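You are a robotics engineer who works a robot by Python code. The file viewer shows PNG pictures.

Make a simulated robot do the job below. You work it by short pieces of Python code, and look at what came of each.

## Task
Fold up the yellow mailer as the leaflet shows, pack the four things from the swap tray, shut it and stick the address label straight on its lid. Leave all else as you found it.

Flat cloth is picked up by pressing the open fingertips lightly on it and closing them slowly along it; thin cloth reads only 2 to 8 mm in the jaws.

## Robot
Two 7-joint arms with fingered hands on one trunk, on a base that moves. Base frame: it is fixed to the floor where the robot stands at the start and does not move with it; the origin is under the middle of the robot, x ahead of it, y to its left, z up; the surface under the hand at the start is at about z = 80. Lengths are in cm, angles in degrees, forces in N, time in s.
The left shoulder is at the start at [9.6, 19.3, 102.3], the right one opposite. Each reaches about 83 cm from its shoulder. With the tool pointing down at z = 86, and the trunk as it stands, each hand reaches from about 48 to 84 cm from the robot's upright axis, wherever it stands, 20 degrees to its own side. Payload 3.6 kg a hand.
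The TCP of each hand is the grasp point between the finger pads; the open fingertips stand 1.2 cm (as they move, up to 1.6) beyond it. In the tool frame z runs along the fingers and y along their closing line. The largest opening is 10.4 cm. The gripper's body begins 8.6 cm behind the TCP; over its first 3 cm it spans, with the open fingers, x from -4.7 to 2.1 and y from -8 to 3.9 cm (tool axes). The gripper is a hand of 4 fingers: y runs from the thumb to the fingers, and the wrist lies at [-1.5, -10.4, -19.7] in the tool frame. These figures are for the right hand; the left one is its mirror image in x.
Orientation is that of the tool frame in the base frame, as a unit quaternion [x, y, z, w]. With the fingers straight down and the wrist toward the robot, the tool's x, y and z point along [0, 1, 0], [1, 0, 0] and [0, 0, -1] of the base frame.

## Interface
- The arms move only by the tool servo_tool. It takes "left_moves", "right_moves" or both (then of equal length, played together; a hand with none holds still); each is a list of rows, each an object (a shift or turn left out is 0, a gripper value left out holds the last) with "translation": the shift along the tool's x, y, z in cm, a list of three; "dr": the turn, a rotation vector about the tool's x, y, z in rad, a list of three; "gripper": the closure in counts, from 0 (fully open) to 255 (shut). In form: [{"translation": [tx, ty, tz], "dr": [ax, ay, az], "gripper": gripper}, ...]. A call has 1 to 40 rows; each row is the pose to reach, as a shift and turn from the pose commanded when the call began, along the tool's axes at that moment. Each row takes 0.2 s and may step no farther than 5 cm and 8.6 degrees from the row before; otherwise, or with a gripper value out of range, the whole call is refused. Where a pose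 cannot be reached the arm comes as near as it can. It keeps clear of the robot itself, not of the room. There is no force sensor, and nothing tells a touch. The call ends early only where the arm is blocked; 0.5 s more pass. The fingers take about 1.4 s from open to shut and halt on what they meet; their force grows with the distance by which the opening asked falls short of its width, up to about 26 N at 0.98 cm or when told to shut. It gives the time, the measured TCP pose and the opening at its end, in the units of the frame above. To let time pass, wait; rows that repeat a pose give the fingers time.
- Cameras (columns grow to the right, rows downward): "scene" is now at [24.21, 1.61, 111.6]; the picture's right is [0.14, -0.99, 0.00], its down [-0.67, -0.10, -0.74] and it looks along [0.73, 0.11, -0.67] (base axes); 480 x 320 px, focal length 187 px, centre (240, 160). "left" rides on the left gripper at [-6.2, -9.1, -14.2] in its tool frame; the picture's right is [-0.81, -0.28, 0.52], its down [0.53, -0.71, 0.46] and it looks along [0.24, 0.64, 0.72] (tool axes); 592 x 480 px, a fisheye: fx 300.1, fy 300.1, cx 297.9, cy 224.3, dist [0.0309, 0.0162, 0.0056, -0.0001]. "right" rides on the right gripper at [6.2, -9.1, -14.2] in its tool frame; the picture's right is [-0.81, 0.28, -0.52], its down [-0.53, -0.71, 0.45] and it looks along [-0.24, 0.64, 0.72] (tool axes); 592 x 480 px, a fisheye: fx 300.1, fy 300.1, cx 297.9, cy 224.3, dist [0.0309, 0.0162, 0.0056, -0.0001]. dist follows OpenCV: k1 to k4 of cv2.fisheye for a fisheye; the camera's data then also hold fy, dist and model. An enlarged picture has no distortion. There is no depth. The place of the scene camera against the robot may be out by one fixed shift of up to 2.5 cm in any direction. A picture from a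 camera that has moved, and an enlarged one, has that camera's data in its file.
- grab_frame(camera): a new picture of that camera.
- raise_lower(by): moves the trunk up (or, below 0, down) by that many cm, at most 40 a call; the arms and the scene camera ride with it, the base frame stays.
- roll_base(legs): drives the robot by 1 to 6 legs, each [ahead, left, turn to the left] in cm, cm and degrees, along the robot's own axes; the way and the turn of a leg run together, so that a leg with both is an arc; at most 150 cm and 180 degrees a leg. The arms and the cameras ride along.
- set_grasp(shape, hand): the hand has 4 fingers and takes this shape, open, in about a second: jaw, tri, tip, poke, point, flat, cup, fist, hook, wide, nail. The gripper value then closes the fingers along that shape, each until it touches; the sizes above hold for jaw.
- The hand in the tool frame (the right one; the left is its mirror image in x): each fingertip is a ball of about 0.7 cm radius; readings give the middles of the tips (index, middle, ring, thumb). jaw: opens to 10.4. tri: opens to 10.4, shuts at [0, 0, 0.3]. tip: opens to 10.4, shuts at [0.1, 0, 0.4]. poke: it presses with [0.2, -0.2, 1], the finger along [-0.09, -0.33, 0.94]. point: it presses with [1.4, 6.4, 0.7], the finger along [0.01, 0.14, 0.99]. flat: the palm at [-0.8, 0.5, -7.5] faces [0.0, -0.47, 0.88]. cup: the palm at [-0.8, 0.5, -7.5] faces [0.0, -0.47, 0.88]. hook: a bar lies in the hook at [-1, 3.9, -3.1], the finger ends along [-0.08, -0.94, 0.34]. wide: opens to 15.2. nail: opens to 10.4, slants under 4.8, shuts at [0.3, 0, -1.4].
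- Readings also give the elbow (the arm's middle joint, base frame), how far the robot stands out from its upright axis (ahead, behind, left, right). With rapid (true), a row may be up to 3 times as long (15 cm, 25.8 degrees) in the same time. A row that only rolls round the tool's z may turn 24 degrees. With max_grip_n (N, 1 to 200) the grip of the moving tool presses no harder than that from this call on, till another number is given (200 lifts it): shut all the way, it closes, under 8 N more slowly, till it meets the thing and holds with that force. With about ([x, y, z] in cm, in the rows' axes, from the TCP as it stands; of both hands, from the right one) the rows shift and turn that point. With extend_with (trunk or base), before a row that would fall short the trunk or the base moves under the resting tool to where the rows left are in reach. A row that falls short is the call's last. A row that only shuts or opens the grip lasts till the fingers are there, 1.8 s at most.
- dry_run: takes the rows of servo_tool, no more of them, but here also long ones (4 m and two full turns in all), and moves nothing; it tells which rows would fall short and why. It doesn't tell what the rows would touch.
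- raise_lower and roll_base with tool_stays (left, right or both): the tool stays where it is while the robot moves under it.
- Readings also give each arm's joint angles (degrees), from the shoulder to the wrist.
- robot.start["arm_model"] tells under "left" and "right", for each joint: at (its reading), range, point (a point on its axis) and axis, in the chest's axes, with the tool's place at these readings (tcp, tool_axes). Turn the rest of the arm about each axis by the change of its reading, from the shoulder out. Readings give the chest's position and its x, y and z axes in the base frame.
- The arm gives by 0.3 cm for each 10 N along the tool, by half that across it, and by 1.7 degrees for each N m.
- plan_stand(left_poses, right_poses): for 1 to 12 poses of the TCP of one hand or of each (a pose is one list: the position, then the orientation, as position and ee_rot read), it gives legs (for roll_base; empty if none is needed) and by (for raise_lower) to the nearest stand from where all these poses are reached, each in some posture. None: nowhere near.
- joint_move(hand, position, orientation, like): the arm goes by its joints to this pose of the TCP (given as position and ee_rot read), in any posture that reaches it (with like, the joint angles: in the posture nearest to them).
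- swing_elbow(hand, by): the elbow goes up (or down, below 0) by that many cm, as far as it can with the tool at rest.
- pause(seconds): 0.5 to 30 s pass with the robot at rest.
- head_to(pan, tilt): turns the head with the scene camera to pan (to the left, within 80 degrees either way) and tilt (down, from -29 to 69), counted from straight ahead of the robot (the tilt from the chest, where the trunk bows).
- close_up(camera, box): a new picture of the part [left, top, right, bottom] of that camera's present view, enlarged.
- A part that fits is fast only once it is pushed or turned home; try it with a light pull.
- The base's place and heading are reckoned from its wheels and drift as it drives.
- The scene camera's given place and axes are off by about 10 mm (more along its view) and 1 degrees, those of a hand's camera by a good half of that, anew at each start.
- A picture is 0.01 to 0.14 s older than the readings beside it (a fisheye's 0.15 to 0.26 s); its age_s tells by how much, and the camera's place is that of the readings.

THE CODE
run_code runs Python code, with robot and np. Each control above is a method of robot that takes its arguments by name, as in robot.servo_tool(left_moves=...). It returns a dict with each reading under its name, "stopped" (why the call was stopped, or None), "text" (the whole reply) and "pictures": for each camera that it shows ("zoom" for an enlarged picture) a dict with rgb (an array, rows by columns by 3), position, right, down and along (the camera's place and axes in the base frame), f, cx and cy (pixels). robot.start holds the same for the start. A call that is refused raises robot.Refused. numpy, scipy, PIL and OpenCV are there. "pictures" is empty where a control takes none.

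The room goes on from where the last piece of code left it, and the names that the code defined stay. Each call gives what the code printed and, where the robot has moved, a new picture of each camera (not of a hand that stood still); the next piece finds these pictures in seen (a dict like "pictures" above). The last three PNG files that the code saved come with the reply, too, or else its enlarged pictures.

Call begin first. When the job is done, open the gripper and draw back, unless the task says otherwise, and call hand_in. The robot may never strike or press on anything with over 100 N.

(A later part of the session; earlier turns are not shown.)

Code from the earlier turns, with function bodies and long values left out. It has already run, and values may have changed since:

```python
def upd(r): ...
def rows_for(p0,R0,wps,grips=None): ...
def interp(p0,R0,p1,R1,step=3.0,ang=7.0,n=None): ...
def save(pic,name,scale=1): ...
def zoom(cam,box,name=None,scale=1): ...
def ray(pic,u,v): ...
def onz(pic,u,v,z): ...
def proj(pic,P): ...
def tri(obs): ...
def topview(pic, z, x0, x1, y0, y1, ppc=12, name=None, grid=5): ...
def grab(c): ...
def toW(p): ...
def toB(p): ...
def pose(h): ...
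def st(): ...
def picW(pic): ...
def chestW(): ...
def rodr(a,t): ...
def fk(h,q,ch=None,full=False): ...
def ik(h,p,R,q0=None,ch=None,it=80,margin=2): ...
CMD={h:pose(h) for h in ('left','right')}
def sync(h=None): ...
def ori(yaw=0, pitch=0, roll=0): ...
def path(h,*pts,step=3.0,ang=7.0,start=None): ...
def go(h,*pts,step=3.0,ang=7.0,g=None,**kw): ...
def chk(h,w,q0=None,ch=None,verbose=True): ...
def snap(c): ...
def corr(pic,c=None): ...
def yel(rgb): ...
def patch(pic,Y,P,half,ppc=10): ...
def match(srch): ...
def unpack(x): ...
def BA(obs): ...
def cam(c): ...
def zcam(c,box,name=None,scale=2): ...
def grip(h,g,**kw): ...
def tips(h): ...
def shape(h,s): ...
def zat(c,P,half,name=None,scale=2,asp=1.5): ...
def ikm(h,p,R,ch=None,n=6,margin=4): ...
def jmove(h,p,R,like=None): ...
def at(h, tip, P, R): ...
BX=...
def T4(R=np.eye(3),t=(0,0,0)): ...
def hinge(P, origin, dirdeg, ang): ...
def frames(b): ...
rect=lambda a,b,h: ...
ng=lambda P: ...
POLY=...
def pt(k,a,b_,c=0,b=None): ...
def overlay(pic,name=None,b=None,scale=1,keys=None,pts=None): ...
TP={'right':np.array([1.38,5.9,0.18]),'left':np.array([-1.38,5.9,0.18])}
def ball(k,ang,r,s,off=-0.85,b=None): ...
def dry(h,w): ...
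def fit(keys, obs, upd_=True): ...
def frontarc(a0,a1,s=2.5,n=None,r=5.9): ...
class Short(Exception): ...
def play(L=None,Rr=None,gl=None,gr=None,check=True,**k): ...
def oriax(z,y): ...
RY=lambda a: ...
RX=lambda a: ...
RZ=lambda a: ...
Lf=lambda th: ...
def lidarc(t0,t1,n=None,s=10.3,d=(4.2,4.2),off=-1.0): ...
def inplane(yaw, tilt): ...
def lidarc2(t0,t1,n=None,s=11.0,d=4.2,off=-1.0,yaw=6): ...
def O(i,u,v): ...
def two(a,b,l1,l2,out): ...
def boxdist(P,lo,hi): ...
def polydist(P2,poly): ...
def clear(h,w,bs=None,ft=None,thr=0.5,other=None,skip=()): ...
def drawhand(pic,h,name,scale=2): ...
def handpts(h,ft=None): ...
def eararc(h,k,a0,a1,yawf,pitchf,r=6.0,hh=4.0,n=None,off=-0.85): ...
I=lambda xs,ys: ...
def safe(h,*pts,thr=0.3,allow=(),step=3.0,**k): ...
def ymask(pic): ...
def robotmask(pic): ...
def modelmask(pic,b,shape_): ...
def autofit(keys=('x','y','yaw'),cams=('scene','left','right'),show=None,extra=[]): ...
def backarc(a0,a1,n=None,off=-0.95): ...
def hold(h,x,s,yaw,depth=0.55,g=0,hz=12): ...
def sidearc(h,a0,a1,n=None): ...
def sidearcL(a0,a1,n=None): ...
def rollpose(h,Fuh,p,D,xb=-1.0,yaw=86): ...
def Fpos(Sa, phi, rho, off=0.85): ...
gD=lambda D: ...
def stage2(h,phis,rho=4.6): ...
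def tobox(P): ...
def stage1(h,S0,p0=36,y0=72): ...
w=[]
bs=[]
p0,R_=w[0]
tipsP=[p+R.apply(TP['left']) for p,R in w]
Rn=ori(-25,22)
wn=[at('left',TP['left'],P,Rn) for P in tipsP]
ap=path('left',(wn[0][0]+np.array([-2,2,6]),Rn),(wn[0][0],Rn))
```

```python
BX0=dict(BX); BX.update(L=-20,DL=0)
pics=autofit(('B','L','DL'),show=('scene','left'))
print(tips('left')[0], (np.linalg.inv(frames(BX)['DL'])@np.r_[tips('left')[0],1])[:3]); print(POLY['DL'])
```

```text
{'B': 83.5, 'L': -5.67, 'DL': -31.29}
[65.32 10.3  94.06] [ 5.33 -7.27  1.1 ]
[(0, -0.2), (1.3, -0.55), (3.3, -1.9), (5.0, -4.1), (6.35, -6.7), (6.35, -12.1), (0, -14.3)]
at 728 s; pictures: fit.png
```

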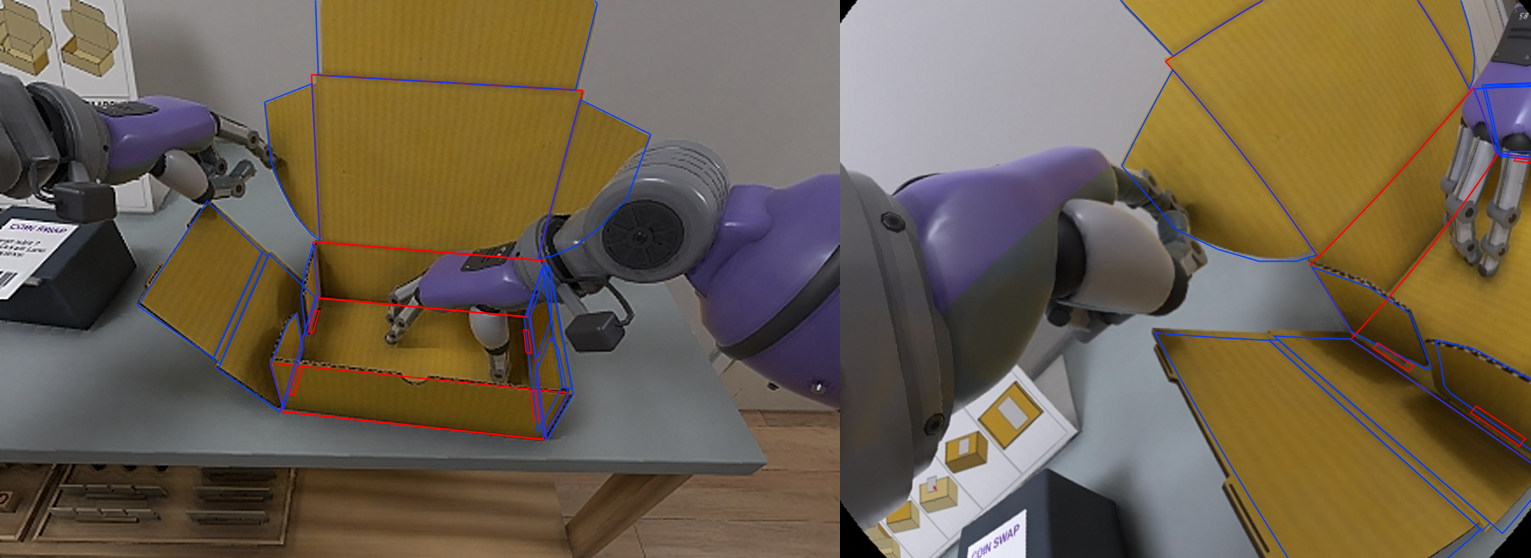

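```python
play(L=wn[6::-1]+path('left',(wn[0][0]+np.array([-2,2,6]),Rn),(np.array([46,18,102]),ori(-60,10)),start=wn[0]),quiet=True)
BX.update(L=1,DL=3)
pics=autofit(('x','y','yaw','B','L','DL','SL'),show=('scene','left'))
print([np.round(tobox(pt('DL',a,b_)),2) for a,b_ in POLY['DL']])
```

```text
{'x': 51.94, 'y': -4.81, 'yaw': -7.21, 'B': 81.18, 'L': 5.11, 'DL': 2.06, 'SL': 52.06}
[array([ 8.83, 11.08,  7.38]), array([ 8.8 , 12.38,  7.74]), array([ 8.82, 14.38,  9.09]), array([ 8.9 , 16.08, 11.29]), array([ 9.02, 17.43, 13.88]), array([ 9.37, 17.43, 19.27]), array([ 9.74, 11.08, 21.45])]
at 733 s; pictures: scene, left, fit.png
```

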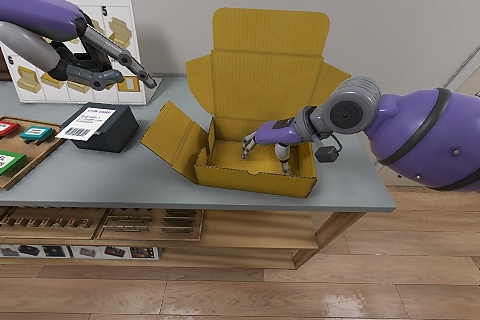

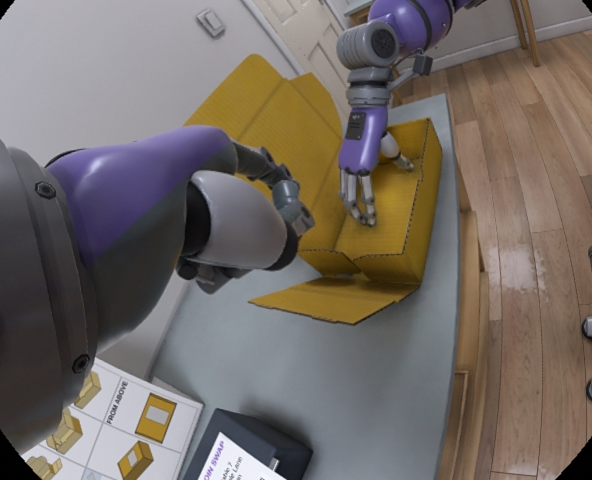

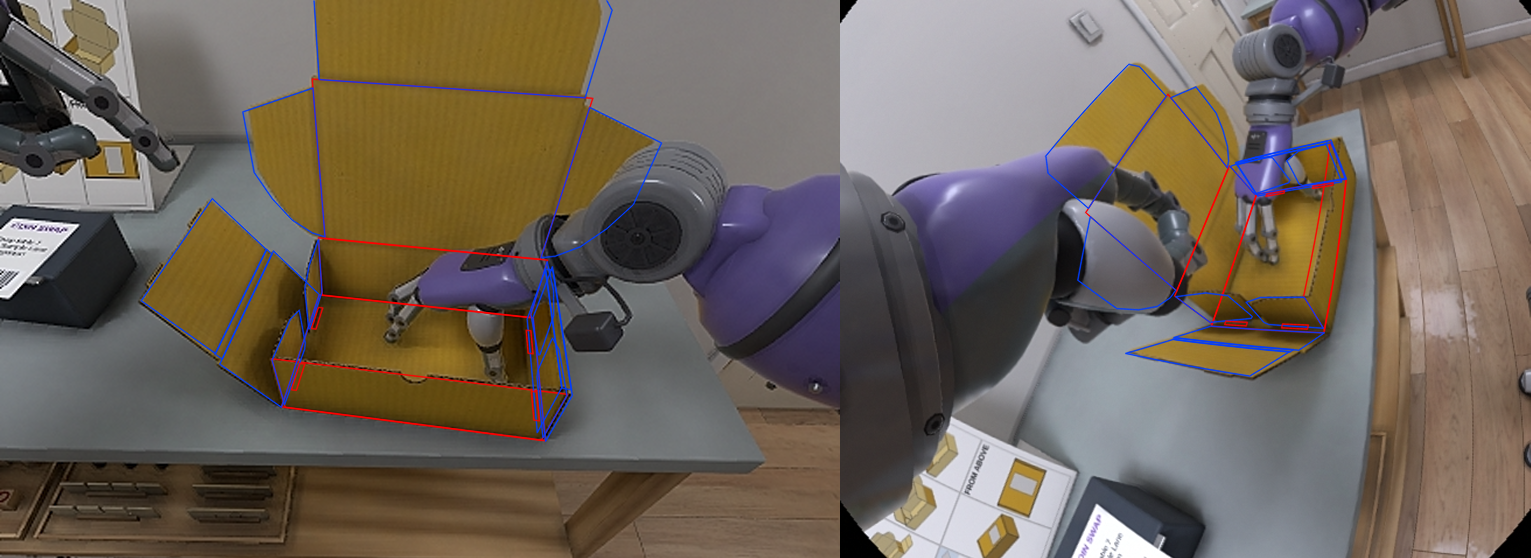

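```python
BX.update(x=51.91,y=-4.7,yaw=-6.2,B=83,L=2.5)
shape('left','jaw'); grip('left',gD(8.0))
pics=autofit(('x','y','yaw','B','L','SL'),show=('scene','right'))
w1,b1=stage1('left',BX['SL']); p0,R_=w1[0]
ap=path('left',(p0+np.array([-4,5,9]),R_),(p0+np.array([-1,2.5,1]),R_),(p0,R_))
clear('left',ap); clear('left',w1,b1)
print(robot.dry_run(left_moves=rows_for(*CMD['left'],ap+w1))['text'][:300])
```

```text
left at [ 45.86  17.91 102.09] err [-0.14 -0.09  0.09] 0.3 deg w 6.65
{'x': 52.11, 'y': -4.81, 'yaw': -6.46, 'B': 78.13, 'L': 6.1, 'SL': 51.29}
left 9 rows; near: {}
left 15 rows; near: {'IL/index': (0.0, 11), 'IL/middle': (-0.0, 14), 'IL/ring': (0.5, 14)}
every row is in reach
left fingertips at the last pose, as now bent (base frame): [[50.6, -7.0, 88.5], [52.3, -6.6, 88.5], [53.8, -6.2, 88.9], [49.4, 0.1, 84.9]]
at 739 s; pictures: scene, right, left, fit.png
```

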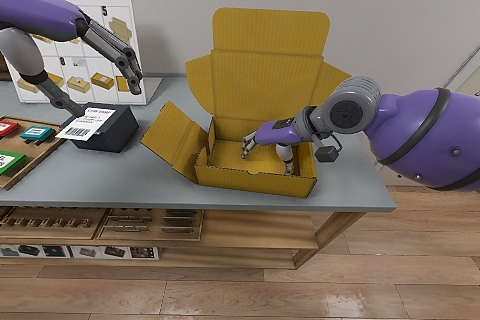

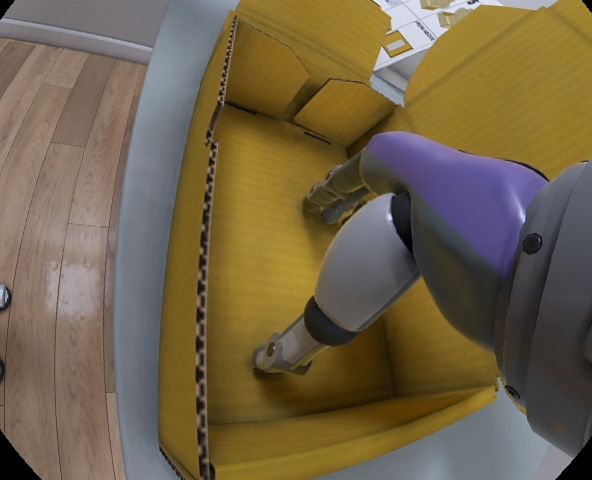

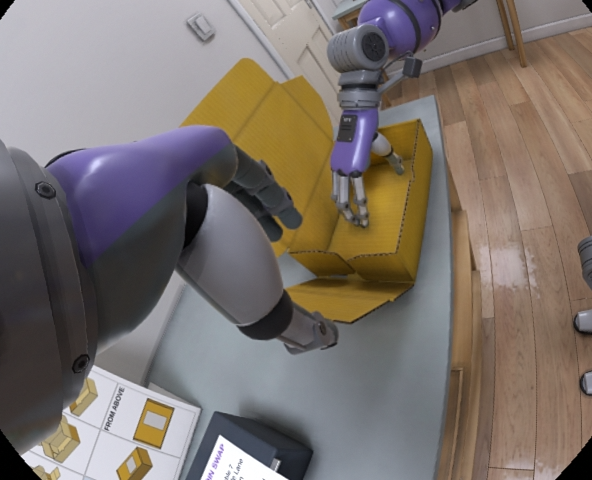

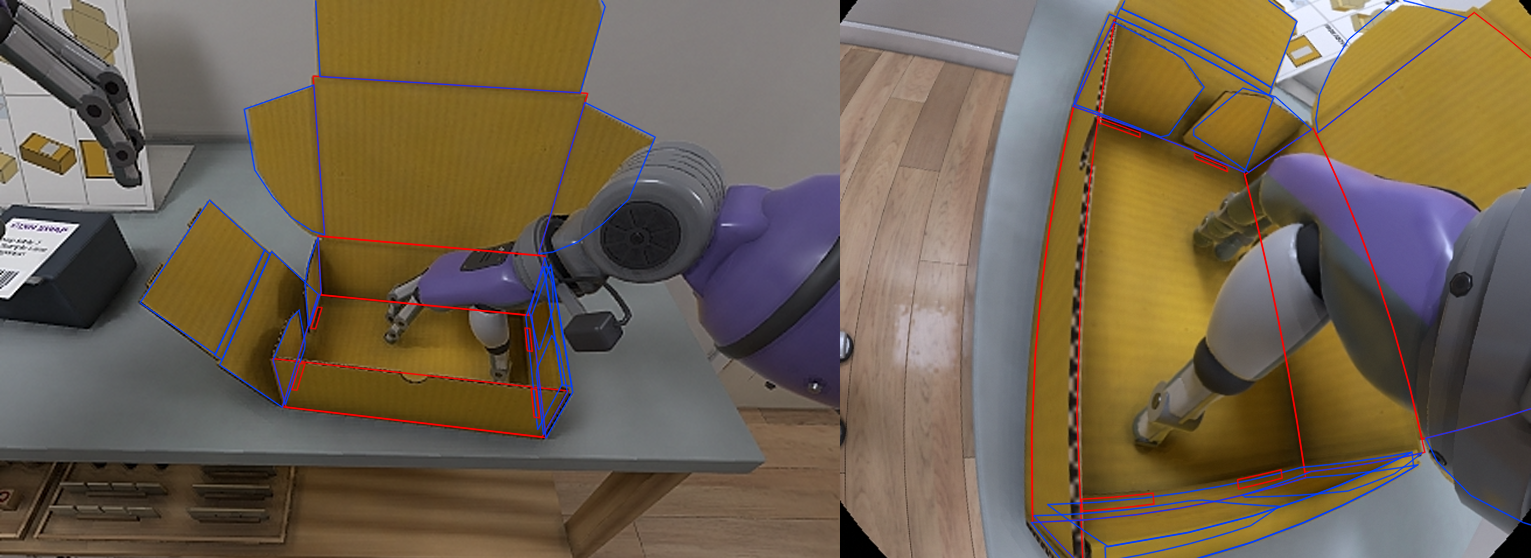

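```python
BX.update(x=51.95,y=-4.75,yaw=-6.3,B=83,L=2.5,SL=52)
print(np.round(tips('right'),2), CMD['right'][0], pose('right')[0])
w1,b1=stage1('left',BX['SL']); p0,R_=w1[0]
ap=path('left',(p0+np.array([-4,5,9]),R_),(p0+np.array([-1,2.5,1]),R_),(p0,R_))
play(L=ap,quiet=True); st()
print(np.round(tips('right'),2))
zat('scene',[BX['x']+3,BX['y'],88],115,'s.png',1.5)
```

```text
[[ 53.78  -2.2   81.11]
 [ 55.24  -2.85  81.24]
 [ 56.73  -3.78  81.37]
 [ 48.28 -12.63  81.14]] [51.11 -7.56 80.8 ] [51.34 -7.44 81.31]
left [52.6  20.77 85.76] y [ 0.16 -0.79  0.59] z [ 0.11 -0.58 -0.81] w 6.72 jaw J [78.1, 59.3, -55.3, 78.6, 145.7, -63.6, -90.8] elb [ 21.97  44.66 100.77]
right [51.34 -7.44 81.33] y [0.5  0.87 0.02] z [ 0.01  0.02 -1.  ] w 9.6 jaw J [87.1, 45.2, -65.4, 106.1, 70.7, -57.0, -6.2] elb [ 28.55 -39.67  99.58]
t 742.9 base [2.34, -24.07, 17.0] trunk [-35.1, 18.5] chest [  6.11   0.   112.92]
[[ 53.76  -2.2   81.14]
 [ 55.23  -2.85  81.11]
 [ 56.72  -3.77  81.4 ]
 [ 48.29 -12.65  81.14]]
at 744 s; pictures: scene, left, s.png
```

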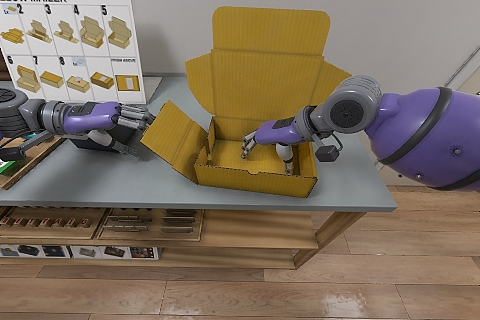

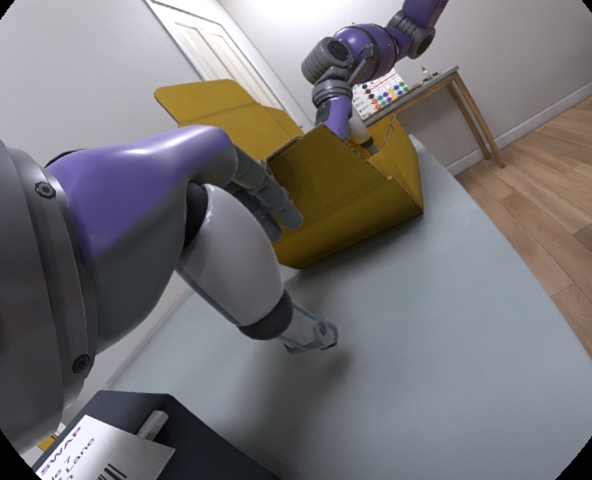

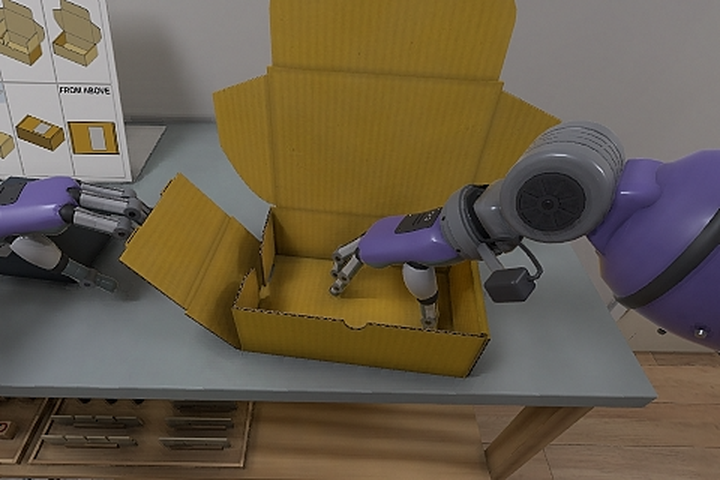

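```python
w2,b2,g2=stage2('left',[107,120,134])
clear('right',[CMD['right']]*len(b1+b2),b1+b2,other=w1+w2,thr=1.0)
play(L=w1[1:8],quiet=True)
zat('scene',[BX['x']+3,BX['y'],88],115,'s.png',1.5)
```

```text
right 18 rows; near: {'table/index': (-0.2, 17), 'table/middle': (-0.3, 0), 'table/ring': (0.0, 0), 'table/thumb': (0.0, 0), 'floor/index': (-0.5, 0), 'floor/middle': (-0.5, 17), 'floor/ring': (-0.2, 17), 'floor/thumb': (-0.2, 17), 'IR/thumb': (0.9, 0)}
at 748 s; pictures: scene, left, s.png
```

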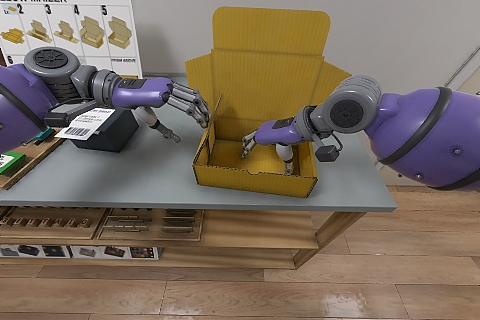

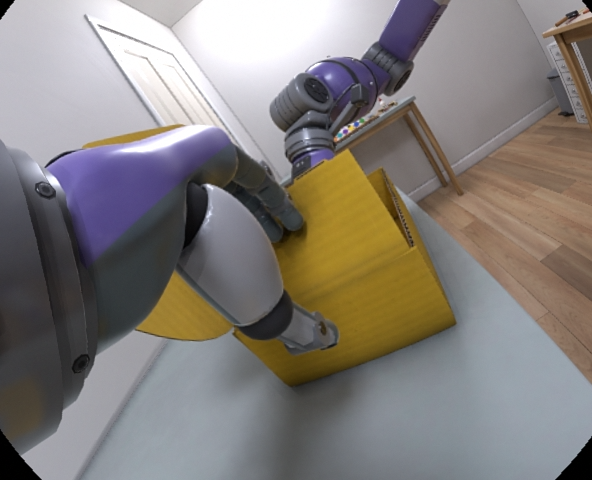

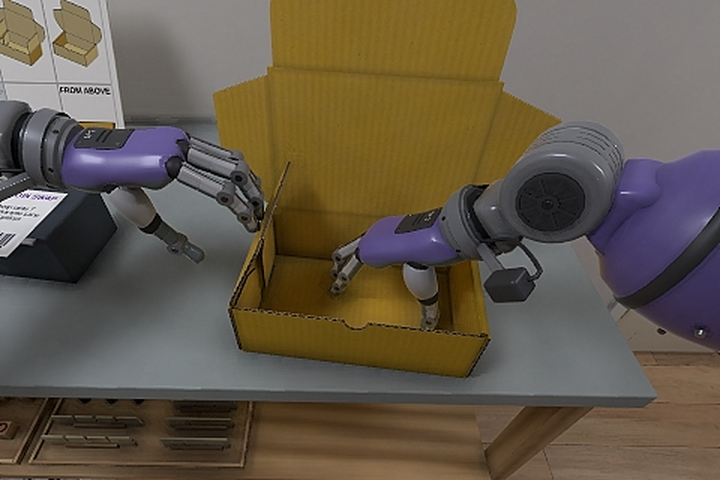

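```python
play(L=w1[8:],quiet=True)
BX.update(SL=90,PL=47,IL=47,eFL=90,eBL=90)
pic=zat('scene',[BX['x']+3,BX['y'],88],115); overlay(pic,'s.png',scale=1.5); st()
```

```text
left [51.61  6.1  87.04] y [-0.04 -0.89  0.46] z [-0.02 -0.46 -0.89] w 6.71 jaw J [91.5, 44.5, -66.3, 85.9, 128.7, -59.5, -73.4] elb [ 29.44  39.2  100.95]
right [51.3  -7.44 81.35] y [0.5  0.87 0.02] z [ 0.01  0.02 -1.  ] w 9.24 jaw J [87.1, 45.2, -65.5, 106.1, 70.7, -57.0, -6.2] elb [ 28.18 -39.37  99.4 ]
t 752.0 base [2.34, -24.08, 17.0] trunk [-35.1, 18.5] chest [  6.08   0.   112.95]
at 752 s; pictures: scene, left, s.png
```

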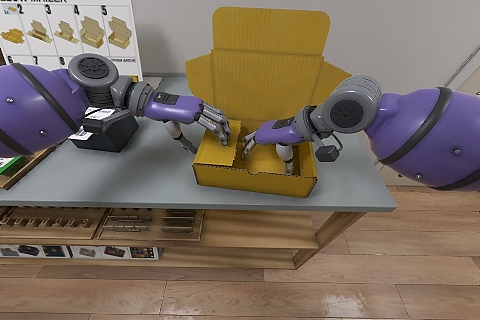

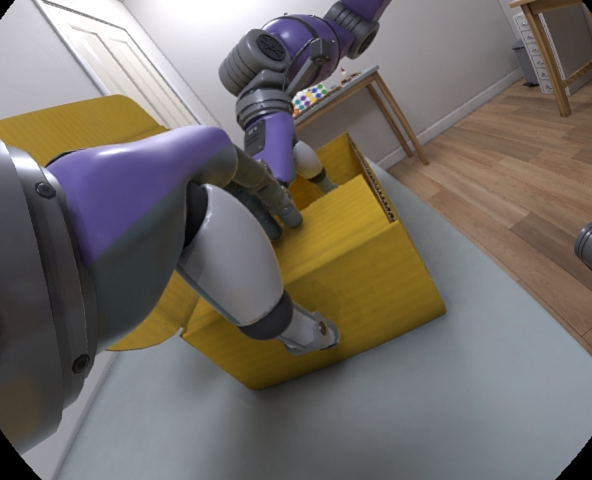

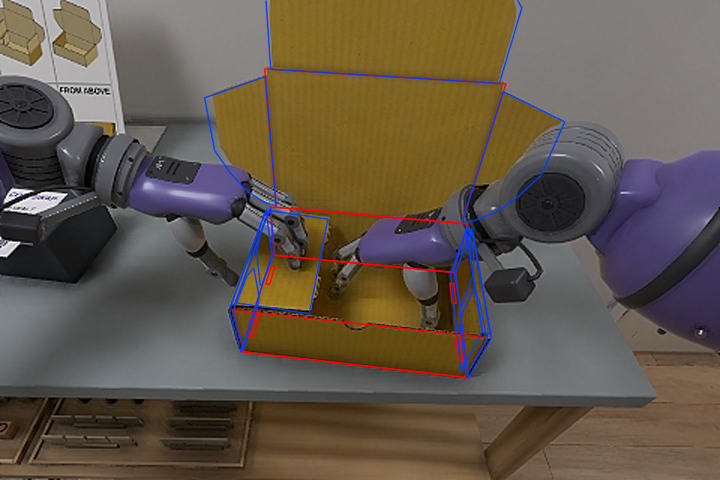

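```python
w2,b2,g2=stage2('left',[107,120,134]); print(g2)
play(L=w2,gl=g2,quiet=True)
BX.update(PL=67,IL=67)
pic=zat('scene',[BX['x']+3,BX['y'],88],115); overlay(pic,'s.png',scale=1.5); st(); save(cam('right'),'r.png',1.5)
print(np.round([tobox(p) for p in tips('left')],2))
```

```text
[109, 129, 149]
left [51.66  5.77 84.82] y [-0.04 -0.97  0.26] z [-0.01 -0.26 -0.97] w 4.76 jaw J [97.2, 42.4, -73.1, 88.0, 116.7, -58.8, -62.8] elb [ 31.15  38.18 102.2 ]
right [51.3  -7.46 81.35] y [0.5  0.87 0.02] z [ 0.01  0.02 -1.  ] w 9.24 jaw J [87.1, 45.2, -65.4, 106.1, 70.7, -57.0, -6.3] elb [ 28.18 -39.37  99.4 ]
t 755.5 base [2.34, -24.07, 17.0] trunk [-35.1, 18.5] chest [  6.08  -0.01 112.95]
[[-1.83  7.22  5.08]
 [-0.13  7.34  5.17]
 [ 1.47  7.82  5.44]
 [-1.57 13.16  3.6 ]]
at 756 s; pictures: scene, left, s.png, r.png
```

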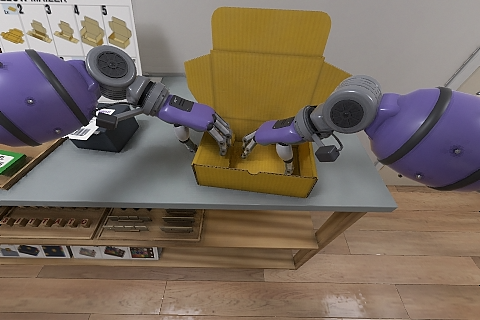

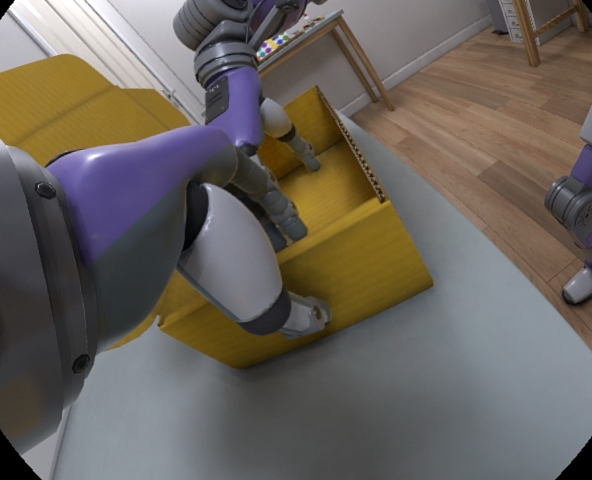

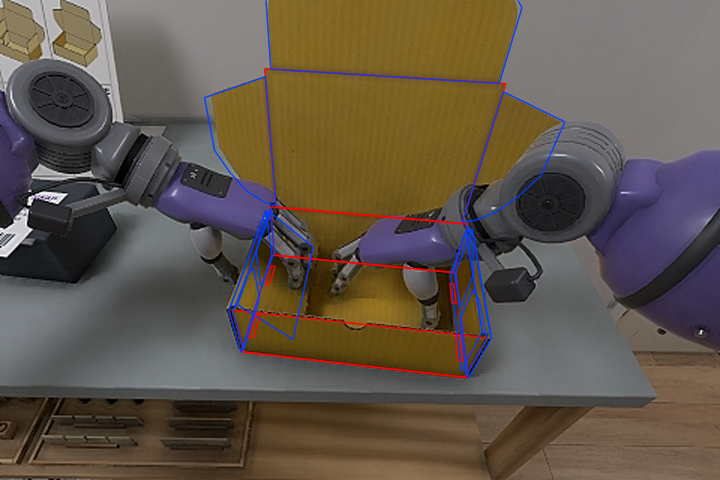

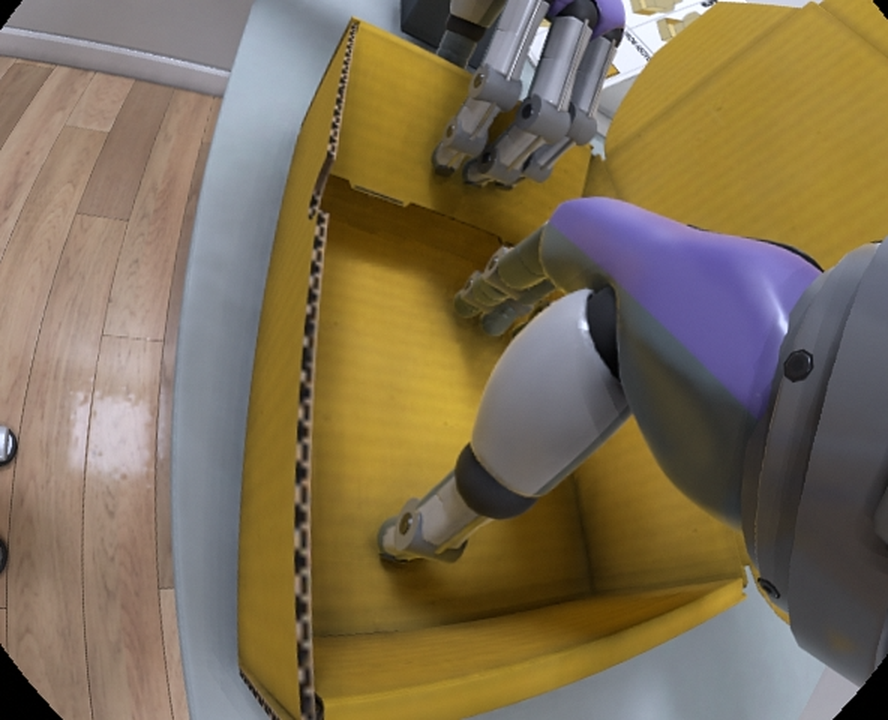

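```python
pr=CMD['right'][0]
go('right',pr+np.array([0,0,2.5]),quiet=True)
w3,b3,g3=stage2('left',[141,148,155,162,168]); print(g3)
play(L=w3,gl=255,max_grip_n=10,quiet=True)
BX.update(PL=84,IL=84)
pic=zat('scene',[BX['x']+3,BX['y'],88],115); overlay(pic,'s.png',scale=1.5); st(); zat('right',pt('floor',0,11,3),110,'r.png',1.5)
print(np.round([tobox(p) for p in tips('left')],2))
```

```text
[158, 169, 181, 193, 204]
left [51.88  6.57 83.56] y [-0.04 -1.    0.08] z [-0.01 -0.08 -1.  ] w 3.0 jaw J [102.8, 40.7, -79.2, 88.5, 109.2, -60.9, -55.3] elb [ 32.22  37.25 104.05]
right [51.17 -7.46 83.35] y [ 0.5   0.87 -0.  ] z [-0.  0. -1.] w 9.73 jaw J [89.4, 45.2, -64.5, 107.3, 72.4, -60.7, -5.0] elb [ 29.03 -39.45 100.08]
t 760.5 base [2.34, -24.07, 17.0] trunk [-35.1, 18.5] chest [  6.14   0.01 112.9 ]
[[-1.76  9.21  3.29]
 [-0.11  9.22  3.38]
 [ 1.59  8.92  3.65]
 [-1.43 12.97  3.11]]
at 762 s; pictures: scene, right, left, s.png, r.png
```

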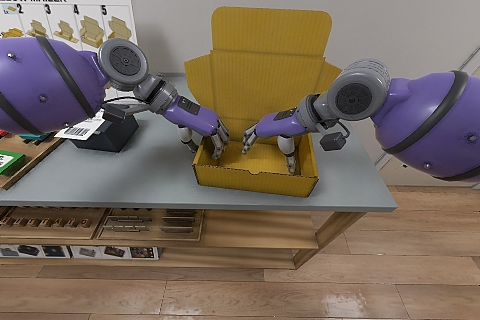

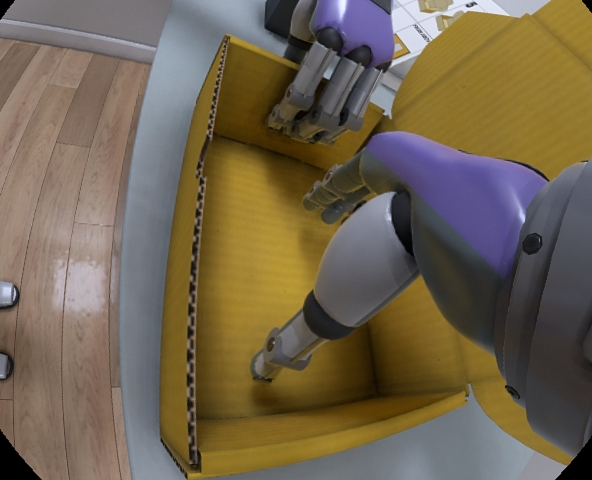

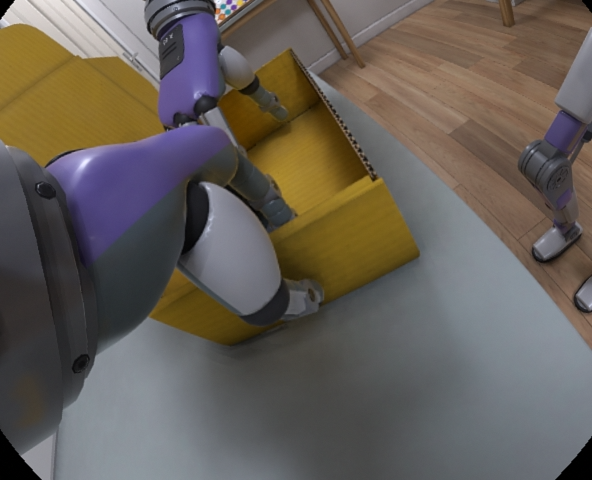

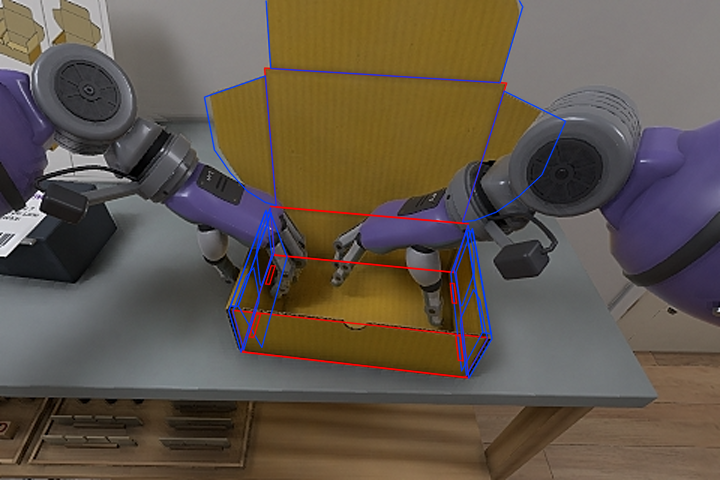

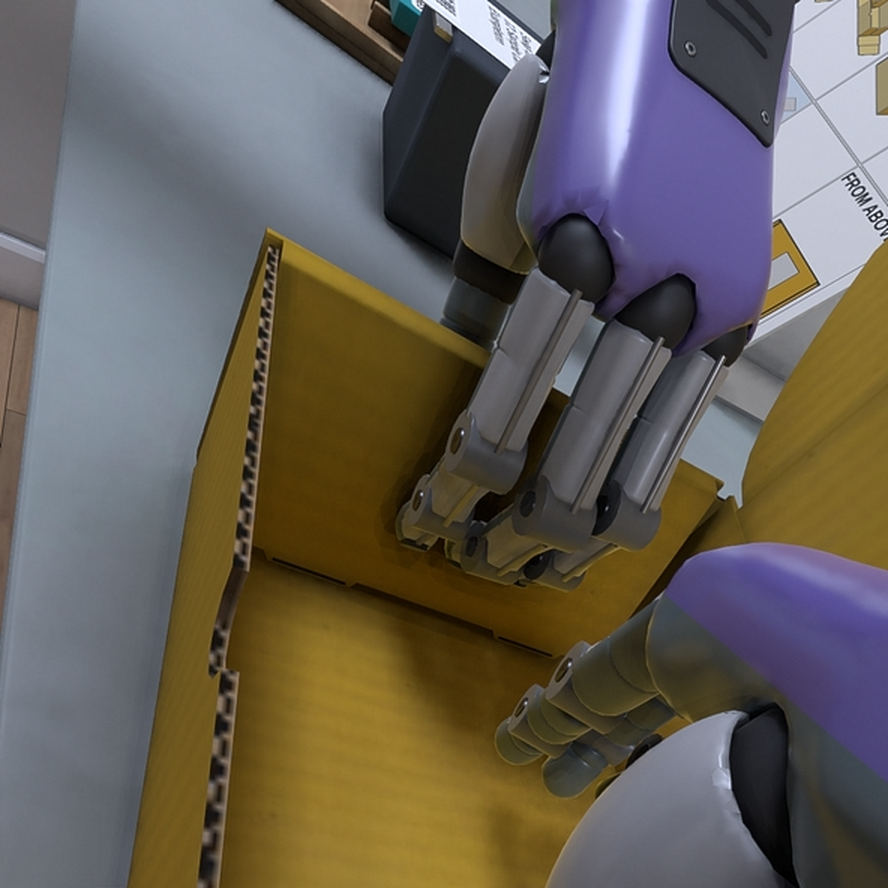

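```python
pl,Rl=CMD['left']; ey=RZ(BX['yaw']).apply([0,1,0]) if hasattr(RZ(0),'apply') else RZ(BX['yaw'])@np.array([0,1,0])
play(L=[(pl-0.15*ey,Rl),(pl-0.3*ey,Rl)],gl=[180,170],quiet=True)
Rl2=ori(BX['yaw']-86,2)
go('left',(pl-0.35*ey-np.array([0,0,1.6]),Rl2),step=0.5,quiet=True)
print(np.round([tobox(p) for p in tips('left')],2), np.round(tips('left')[:,2],2))
pl2=CMD['left'][0]
play(L=[(pl2+ey*k,Rl2) for k in (0.15,0.3,0.45,0.6,0.75,0.9,0.9,0.9)],gl=255,max_grip_n=200,quiet=True)
st(); print(np.round([tobox(p) for p in tips('left')],2))
zat('right',pt('floor',0,11,3),110,'r.png',1.5); zat('scene',pt('floor',0,11,3),50,'s.png',1.5)
```

```text
[[-1.61  8.69  1.49]
 [ 0.09  8.75  1.53]
 [ 1.64  8.89  1.9 ]
 [-1.34 13.29  1.53]] [81.61 81.65 82.02 81.65]
left [52.06  7.26 81.86] y [-0.05 -1.    0.04] z [-0.01 -0.04 -1.  ] w 1.21 jaw J [102.0, 40.0, -80.1, 87.2, 107.0, -61.1, -55.6] elb [ 32.04  37.18 103.74]
right [51.17 -7.47 83.33] y [ 0.5   0.87 -0.  ] z [-0.  0. -1.] w 9.73 jaw J [89.4, 45.2, -64.5, 107.3, 72.4, -60.7, -5.0] elb [ 28.75 -39.49  99.99]
t 768.4 base [2.34, -24.07, 17.0] trunk [-35.1, 18.5] chest [  6.16  -0.   112.9 ]
[[-1.33 10.79  1.49]
 [-0.07 10.88  1.62]
 [ 1.66 10.9   1.81]
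 [-1.15 12.63  1.73]]
at 770 s; pictures: scene, left, r.png, s.png
```

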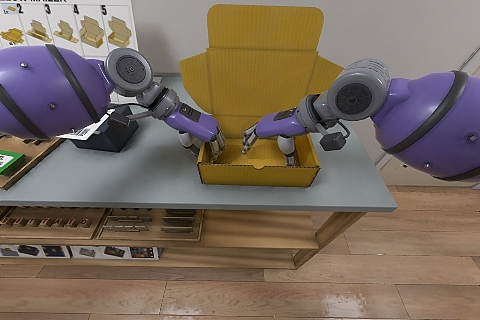

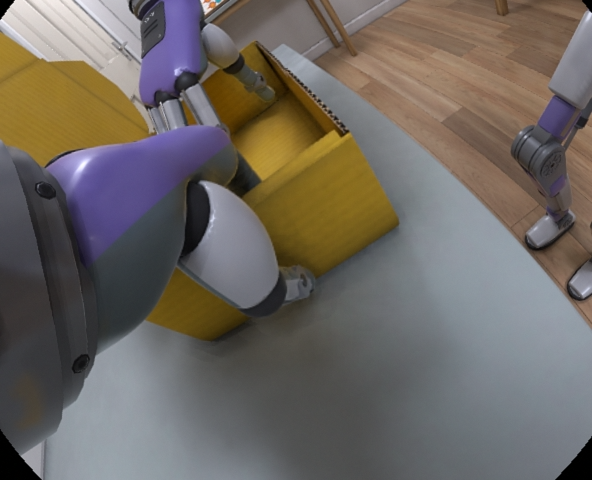

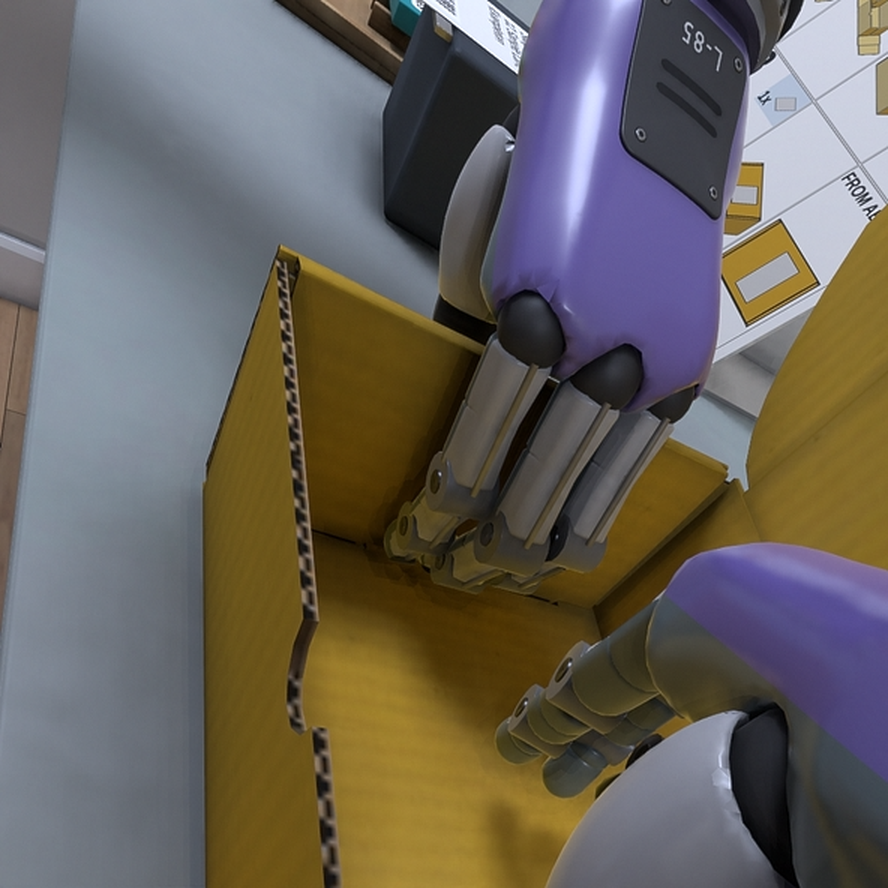

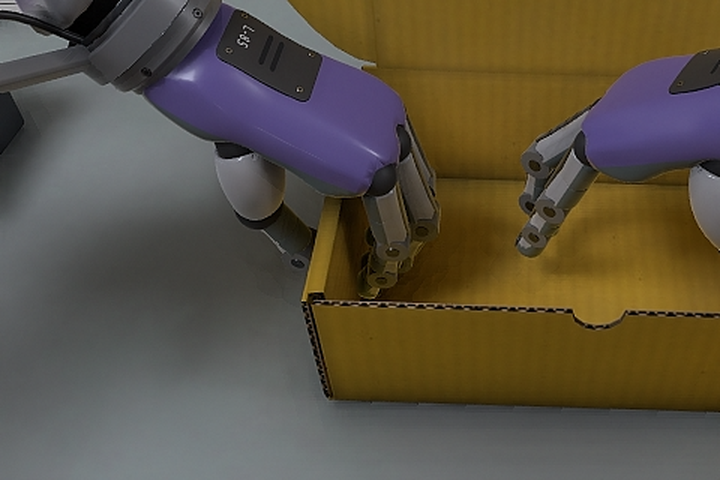

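```python
BX.update(yaw=-1.5,x=52.9,y=-4.9,PL=85,IL=95,B=88,L=-2)
pics=autofit(('x','y','yaw','B','L'),show=('scene','right'))
zat('right',pt('floor',-4.3,11.4,0.3),30,'r.png',1.5); zat('scene',pt('floor',-7.5,11.8,7.3),14,'s.png',1.5)
```

```text
{'x': 53.58, 'y': -4.99, 'yaw': -0.71, 'B': 85.47, 'L': -1.58}
at 776 s; pictures: fit.png, r.png, s.png
```

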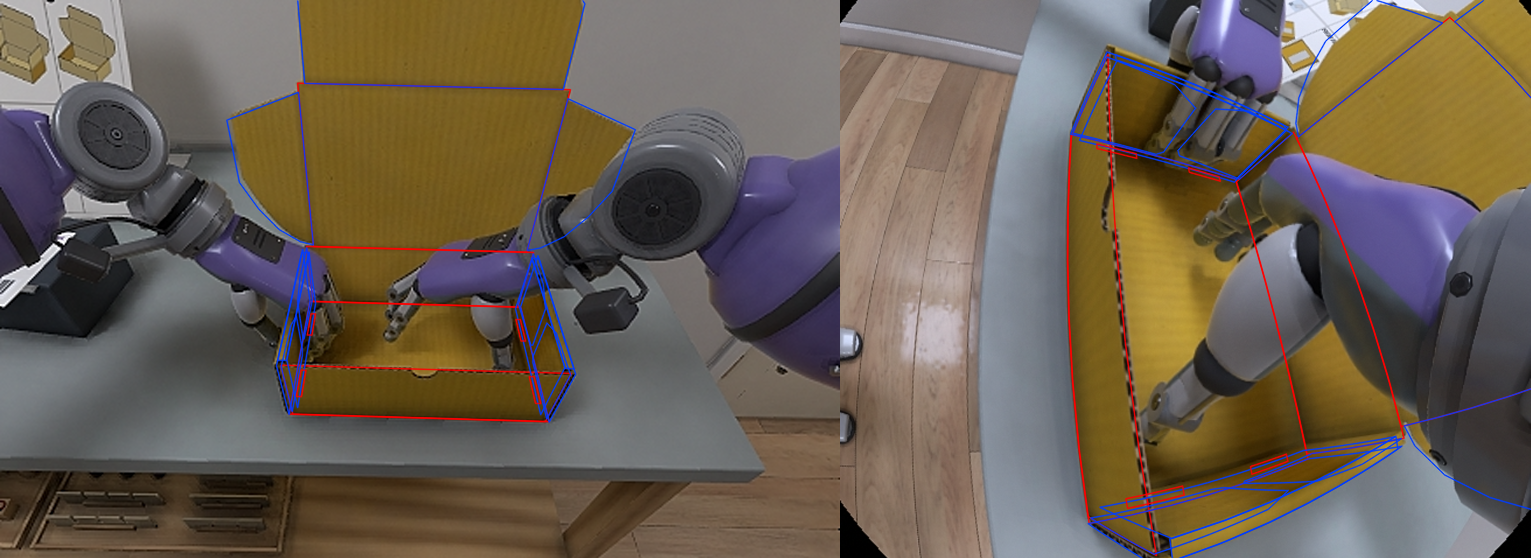

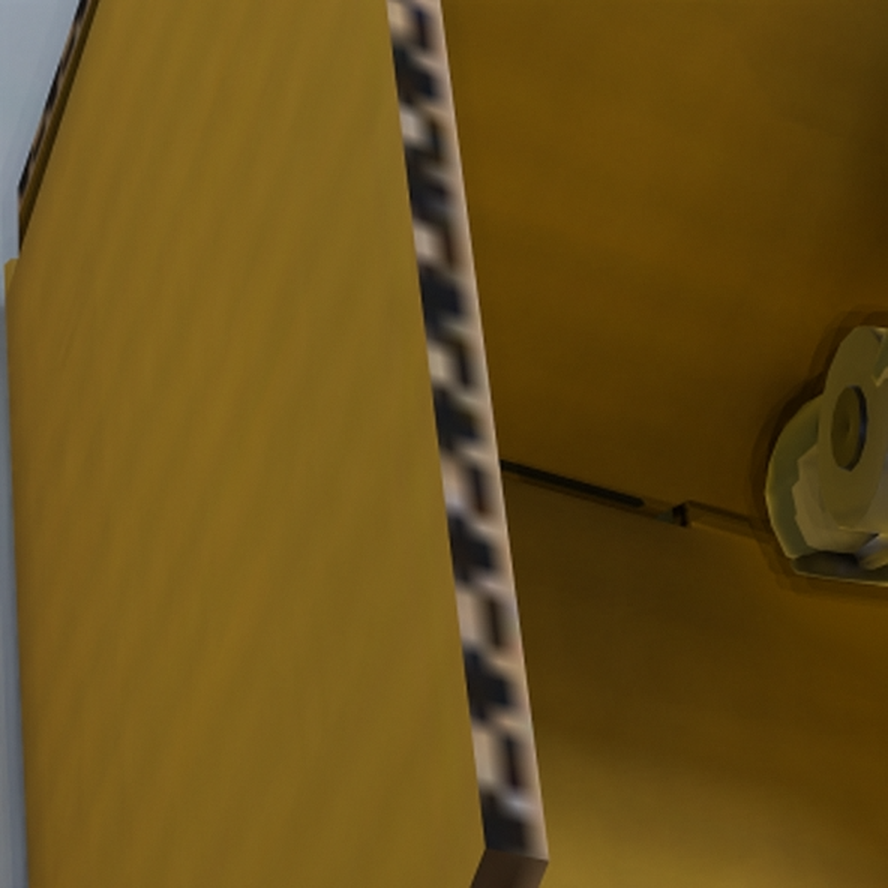

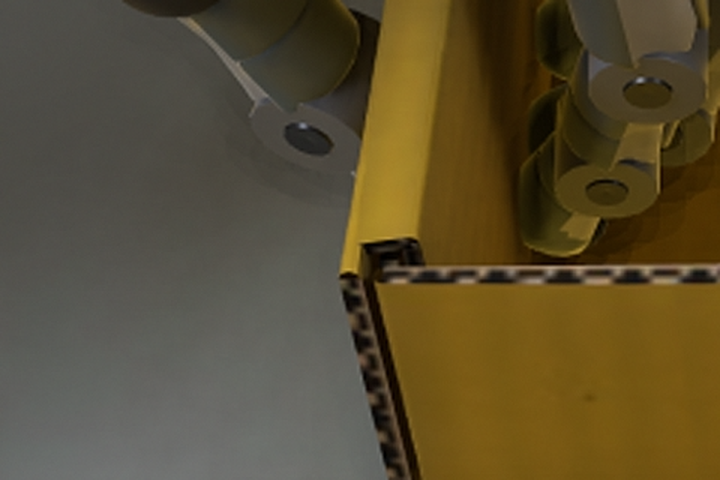

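```python
pr,Rr_=CMD['right']
w=path('right',pr+np.array([-1,0,5]),pr+np.array([-2,-2,12]))
clear('right',w,thr=0.5)
play(Rr=w,quiet=True)
shape('right','poke'); print(np.round(tips('right'),2))
p_,R_=pose('right')[:2]; print(np.round(R_.inv().apply(tips('right')-p_),2))
print(np.round([tobox(p) for p in tips('left')],2))
TK=np.array([0.2,0,0.3])
for yaw,pit in ((15,29),(25,29),(35,25),(15,20)):
    Rk=ori(yaw,pit); Pk=pt('floor',-5.95,11.5,0); Pk[2]=88.3
    wk=path('right',at('right',TK,Pk+np.array([-1,-1,6]),Rk),at('right',TK,Pk+np.array([0,0,1]),Rk),at('right',TK,Pk-np.array([0,0,1]),Rk))
    print(yaw,pit); clear('right',wk,thr=1.0); print(robot.dry_run(right_moves=rows_for(*CMD['right'],wk))['text'][:200])
```

```text
right 5 rows; near: {'F/thumb': (0.4, 0)}
[[ 49.25  -9.01  94.93]
 [ 49.85 -10.4   99.64]
 [ 50.98 -11.45 100.37]
 [ 48.35  -9.    99.17]]
[[ 0.19  0.56  0.42]
 [-1.01 -0.33 -4.29]
 [-2.51 -0.67 -5.03]
 [ 0.99  0.13 -3.82]]
[[-1.84 11.22  1.55]
 [-0.58 11.22  1.62]
 [ 1.07 11.16  1.87]
 [-1.46 13.01  1.54]]
15 29
right 11 rows; near: {'otherhand/index': (0.5, 10), 'F/thumb': (0.4, 10), 'eFL/index': (-0.4, 10), 'eFL/thumb': (0.5, 10), 'SL/index': (-0.3, 10), 'SL/thumb': (0.4, 10), 'PL/index': (-0.8, 10), 'PL/thumb': (0.8, 10), 'IL/index': (-0.6, 10), 'IL/thumb': (0.8, 10), 'otherhand/middle': (0.0, 10), 'otherhand/ring': (0.8, 10)}
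every row is in reach
right fingertips at the last pose, as now bent (base frame): [[46.6, -3.4, 87.5], [44.6, -6.0, 91.2], [44.8, -7.7, 91.6], [44.0, -4.1, 91.1]]
25 29
right 10 rows; near: {'otherhand/index': (0.6, 9), 'otherhand/middle': (-0.1, 9), 'F/thumb': (0.3, 9), 'eFL/index': (-0.5, 9), 'eFL/thumb': (0.6, 9), 'SL/index': (-0.4, 9), 'SL/thumb': (0.6, 9), 'PL/index': (-0.8, 9), 'PL/thumb': (0.8, 9), 'IL/index': (-0.5, 9), 'IL/thumb': (0.8, 9), 'otherhand/ring': (0.3, 9)}
every row is in reach
right fingertips at the last pose, as now bent (base frame): [[46.6, -3.3, 87.5], [45.1, -6.3, 91.2], [45.5, -7.8, 91.6], [44.1, -4.4, 91.1]]
35 25
right 9 rows; near: {'otherhand/index': (0.5, 8), 'otherhand/middle': (-0.4, 8), 'F/thumb': (0.3, 8), 'eFL/index': (-0.5, 8), 'eFL/thumb': (0.8, 8), 'SL/index': (-0.5, 8), 'SL/thumb': (1.0, 8), 'PL/index': (-0.8, 8), 'PL/thumb': (0.8, 8), 'IL/index': (-0.4, 8), 'IL/thumb': (0.9, 8), 'otherhand/ring': (-0.3, 8)}
every row is in reach
right fingertips at the last pose, as now bent (base frame): [[46.5, -3.2, 87.4], [45.7, -6.2, 91.4], [46.5, -7.6, 91.8], [44.4, -4.5, 91.2]]
15 20
right 11 rows; near: {'otherhand/index': (-0.1, 10), 'otherhand/middle': (-0.6, 10), 'F/thumb': (0.5, 10), 'eFL/index': (-0.5, 10), 'eFL/thumb': (0.7, 10), 'SL/index': (-0.3, 10), 'SL/thumb': (0.6, 10), 'PL/index': (-0.8, 10), 'PL/thumb': (0.9, 10), 'IL/index': (-0.6, 10), 'IL/thumb': (0.9, 10), 'otherhand/ring': (0.2, 10)}
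every row is in reach
right fingertips at the last pose, as now bent (base frame): [[46.6, -3.4, 87.4], [45.2, -5.7, 91.6], [45.4, -7.3, 92.1], [44.6, -3.7, 91.3]]
at 781 s; pictures: scene, right
```

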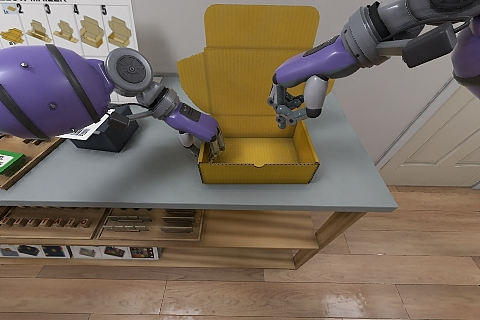

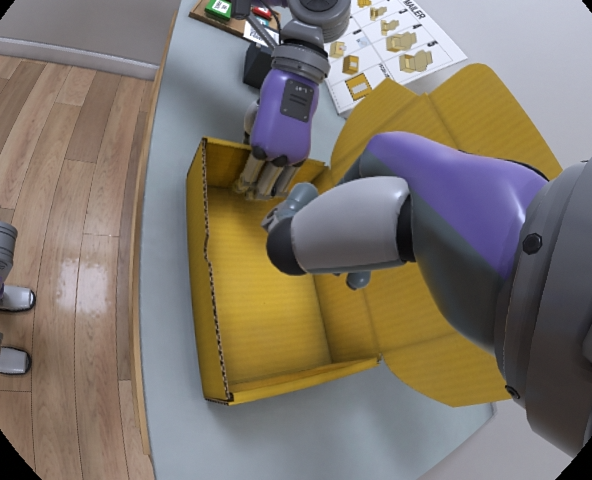

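```python
Rk=ori(12,31); Pk=pt('floor',-6.05,11.55,0); Pk[2]=88.3
go('right',at('right',TK,Pk+np.array([-1.5,-1,6]),Rk),quiet=True)
p_,R_=pose('right')[:2]; tk=R_.inv().apply(tips('right')[0]-p_); print(tk)
TK=tk
go('right',at('right',TK,Pk+np.array([0,0,0.8]),Rk),quiet=True)
print(np.round(tobox(tips('right')[0]),2), tips('right')[0])
zat('scene',pt('floor',-6,11.8,7.3),25,'s.png',1.5); zat('left',pt('floor',-6,11.8,7.3),60,'l.png',1.5)
```

```text
[0.17 0.06 0.31]
[-5.99 11.49  9.11] [47.73  6.58 89.23]
at 784 s; pictures: scene, right, s.png, l.png
```

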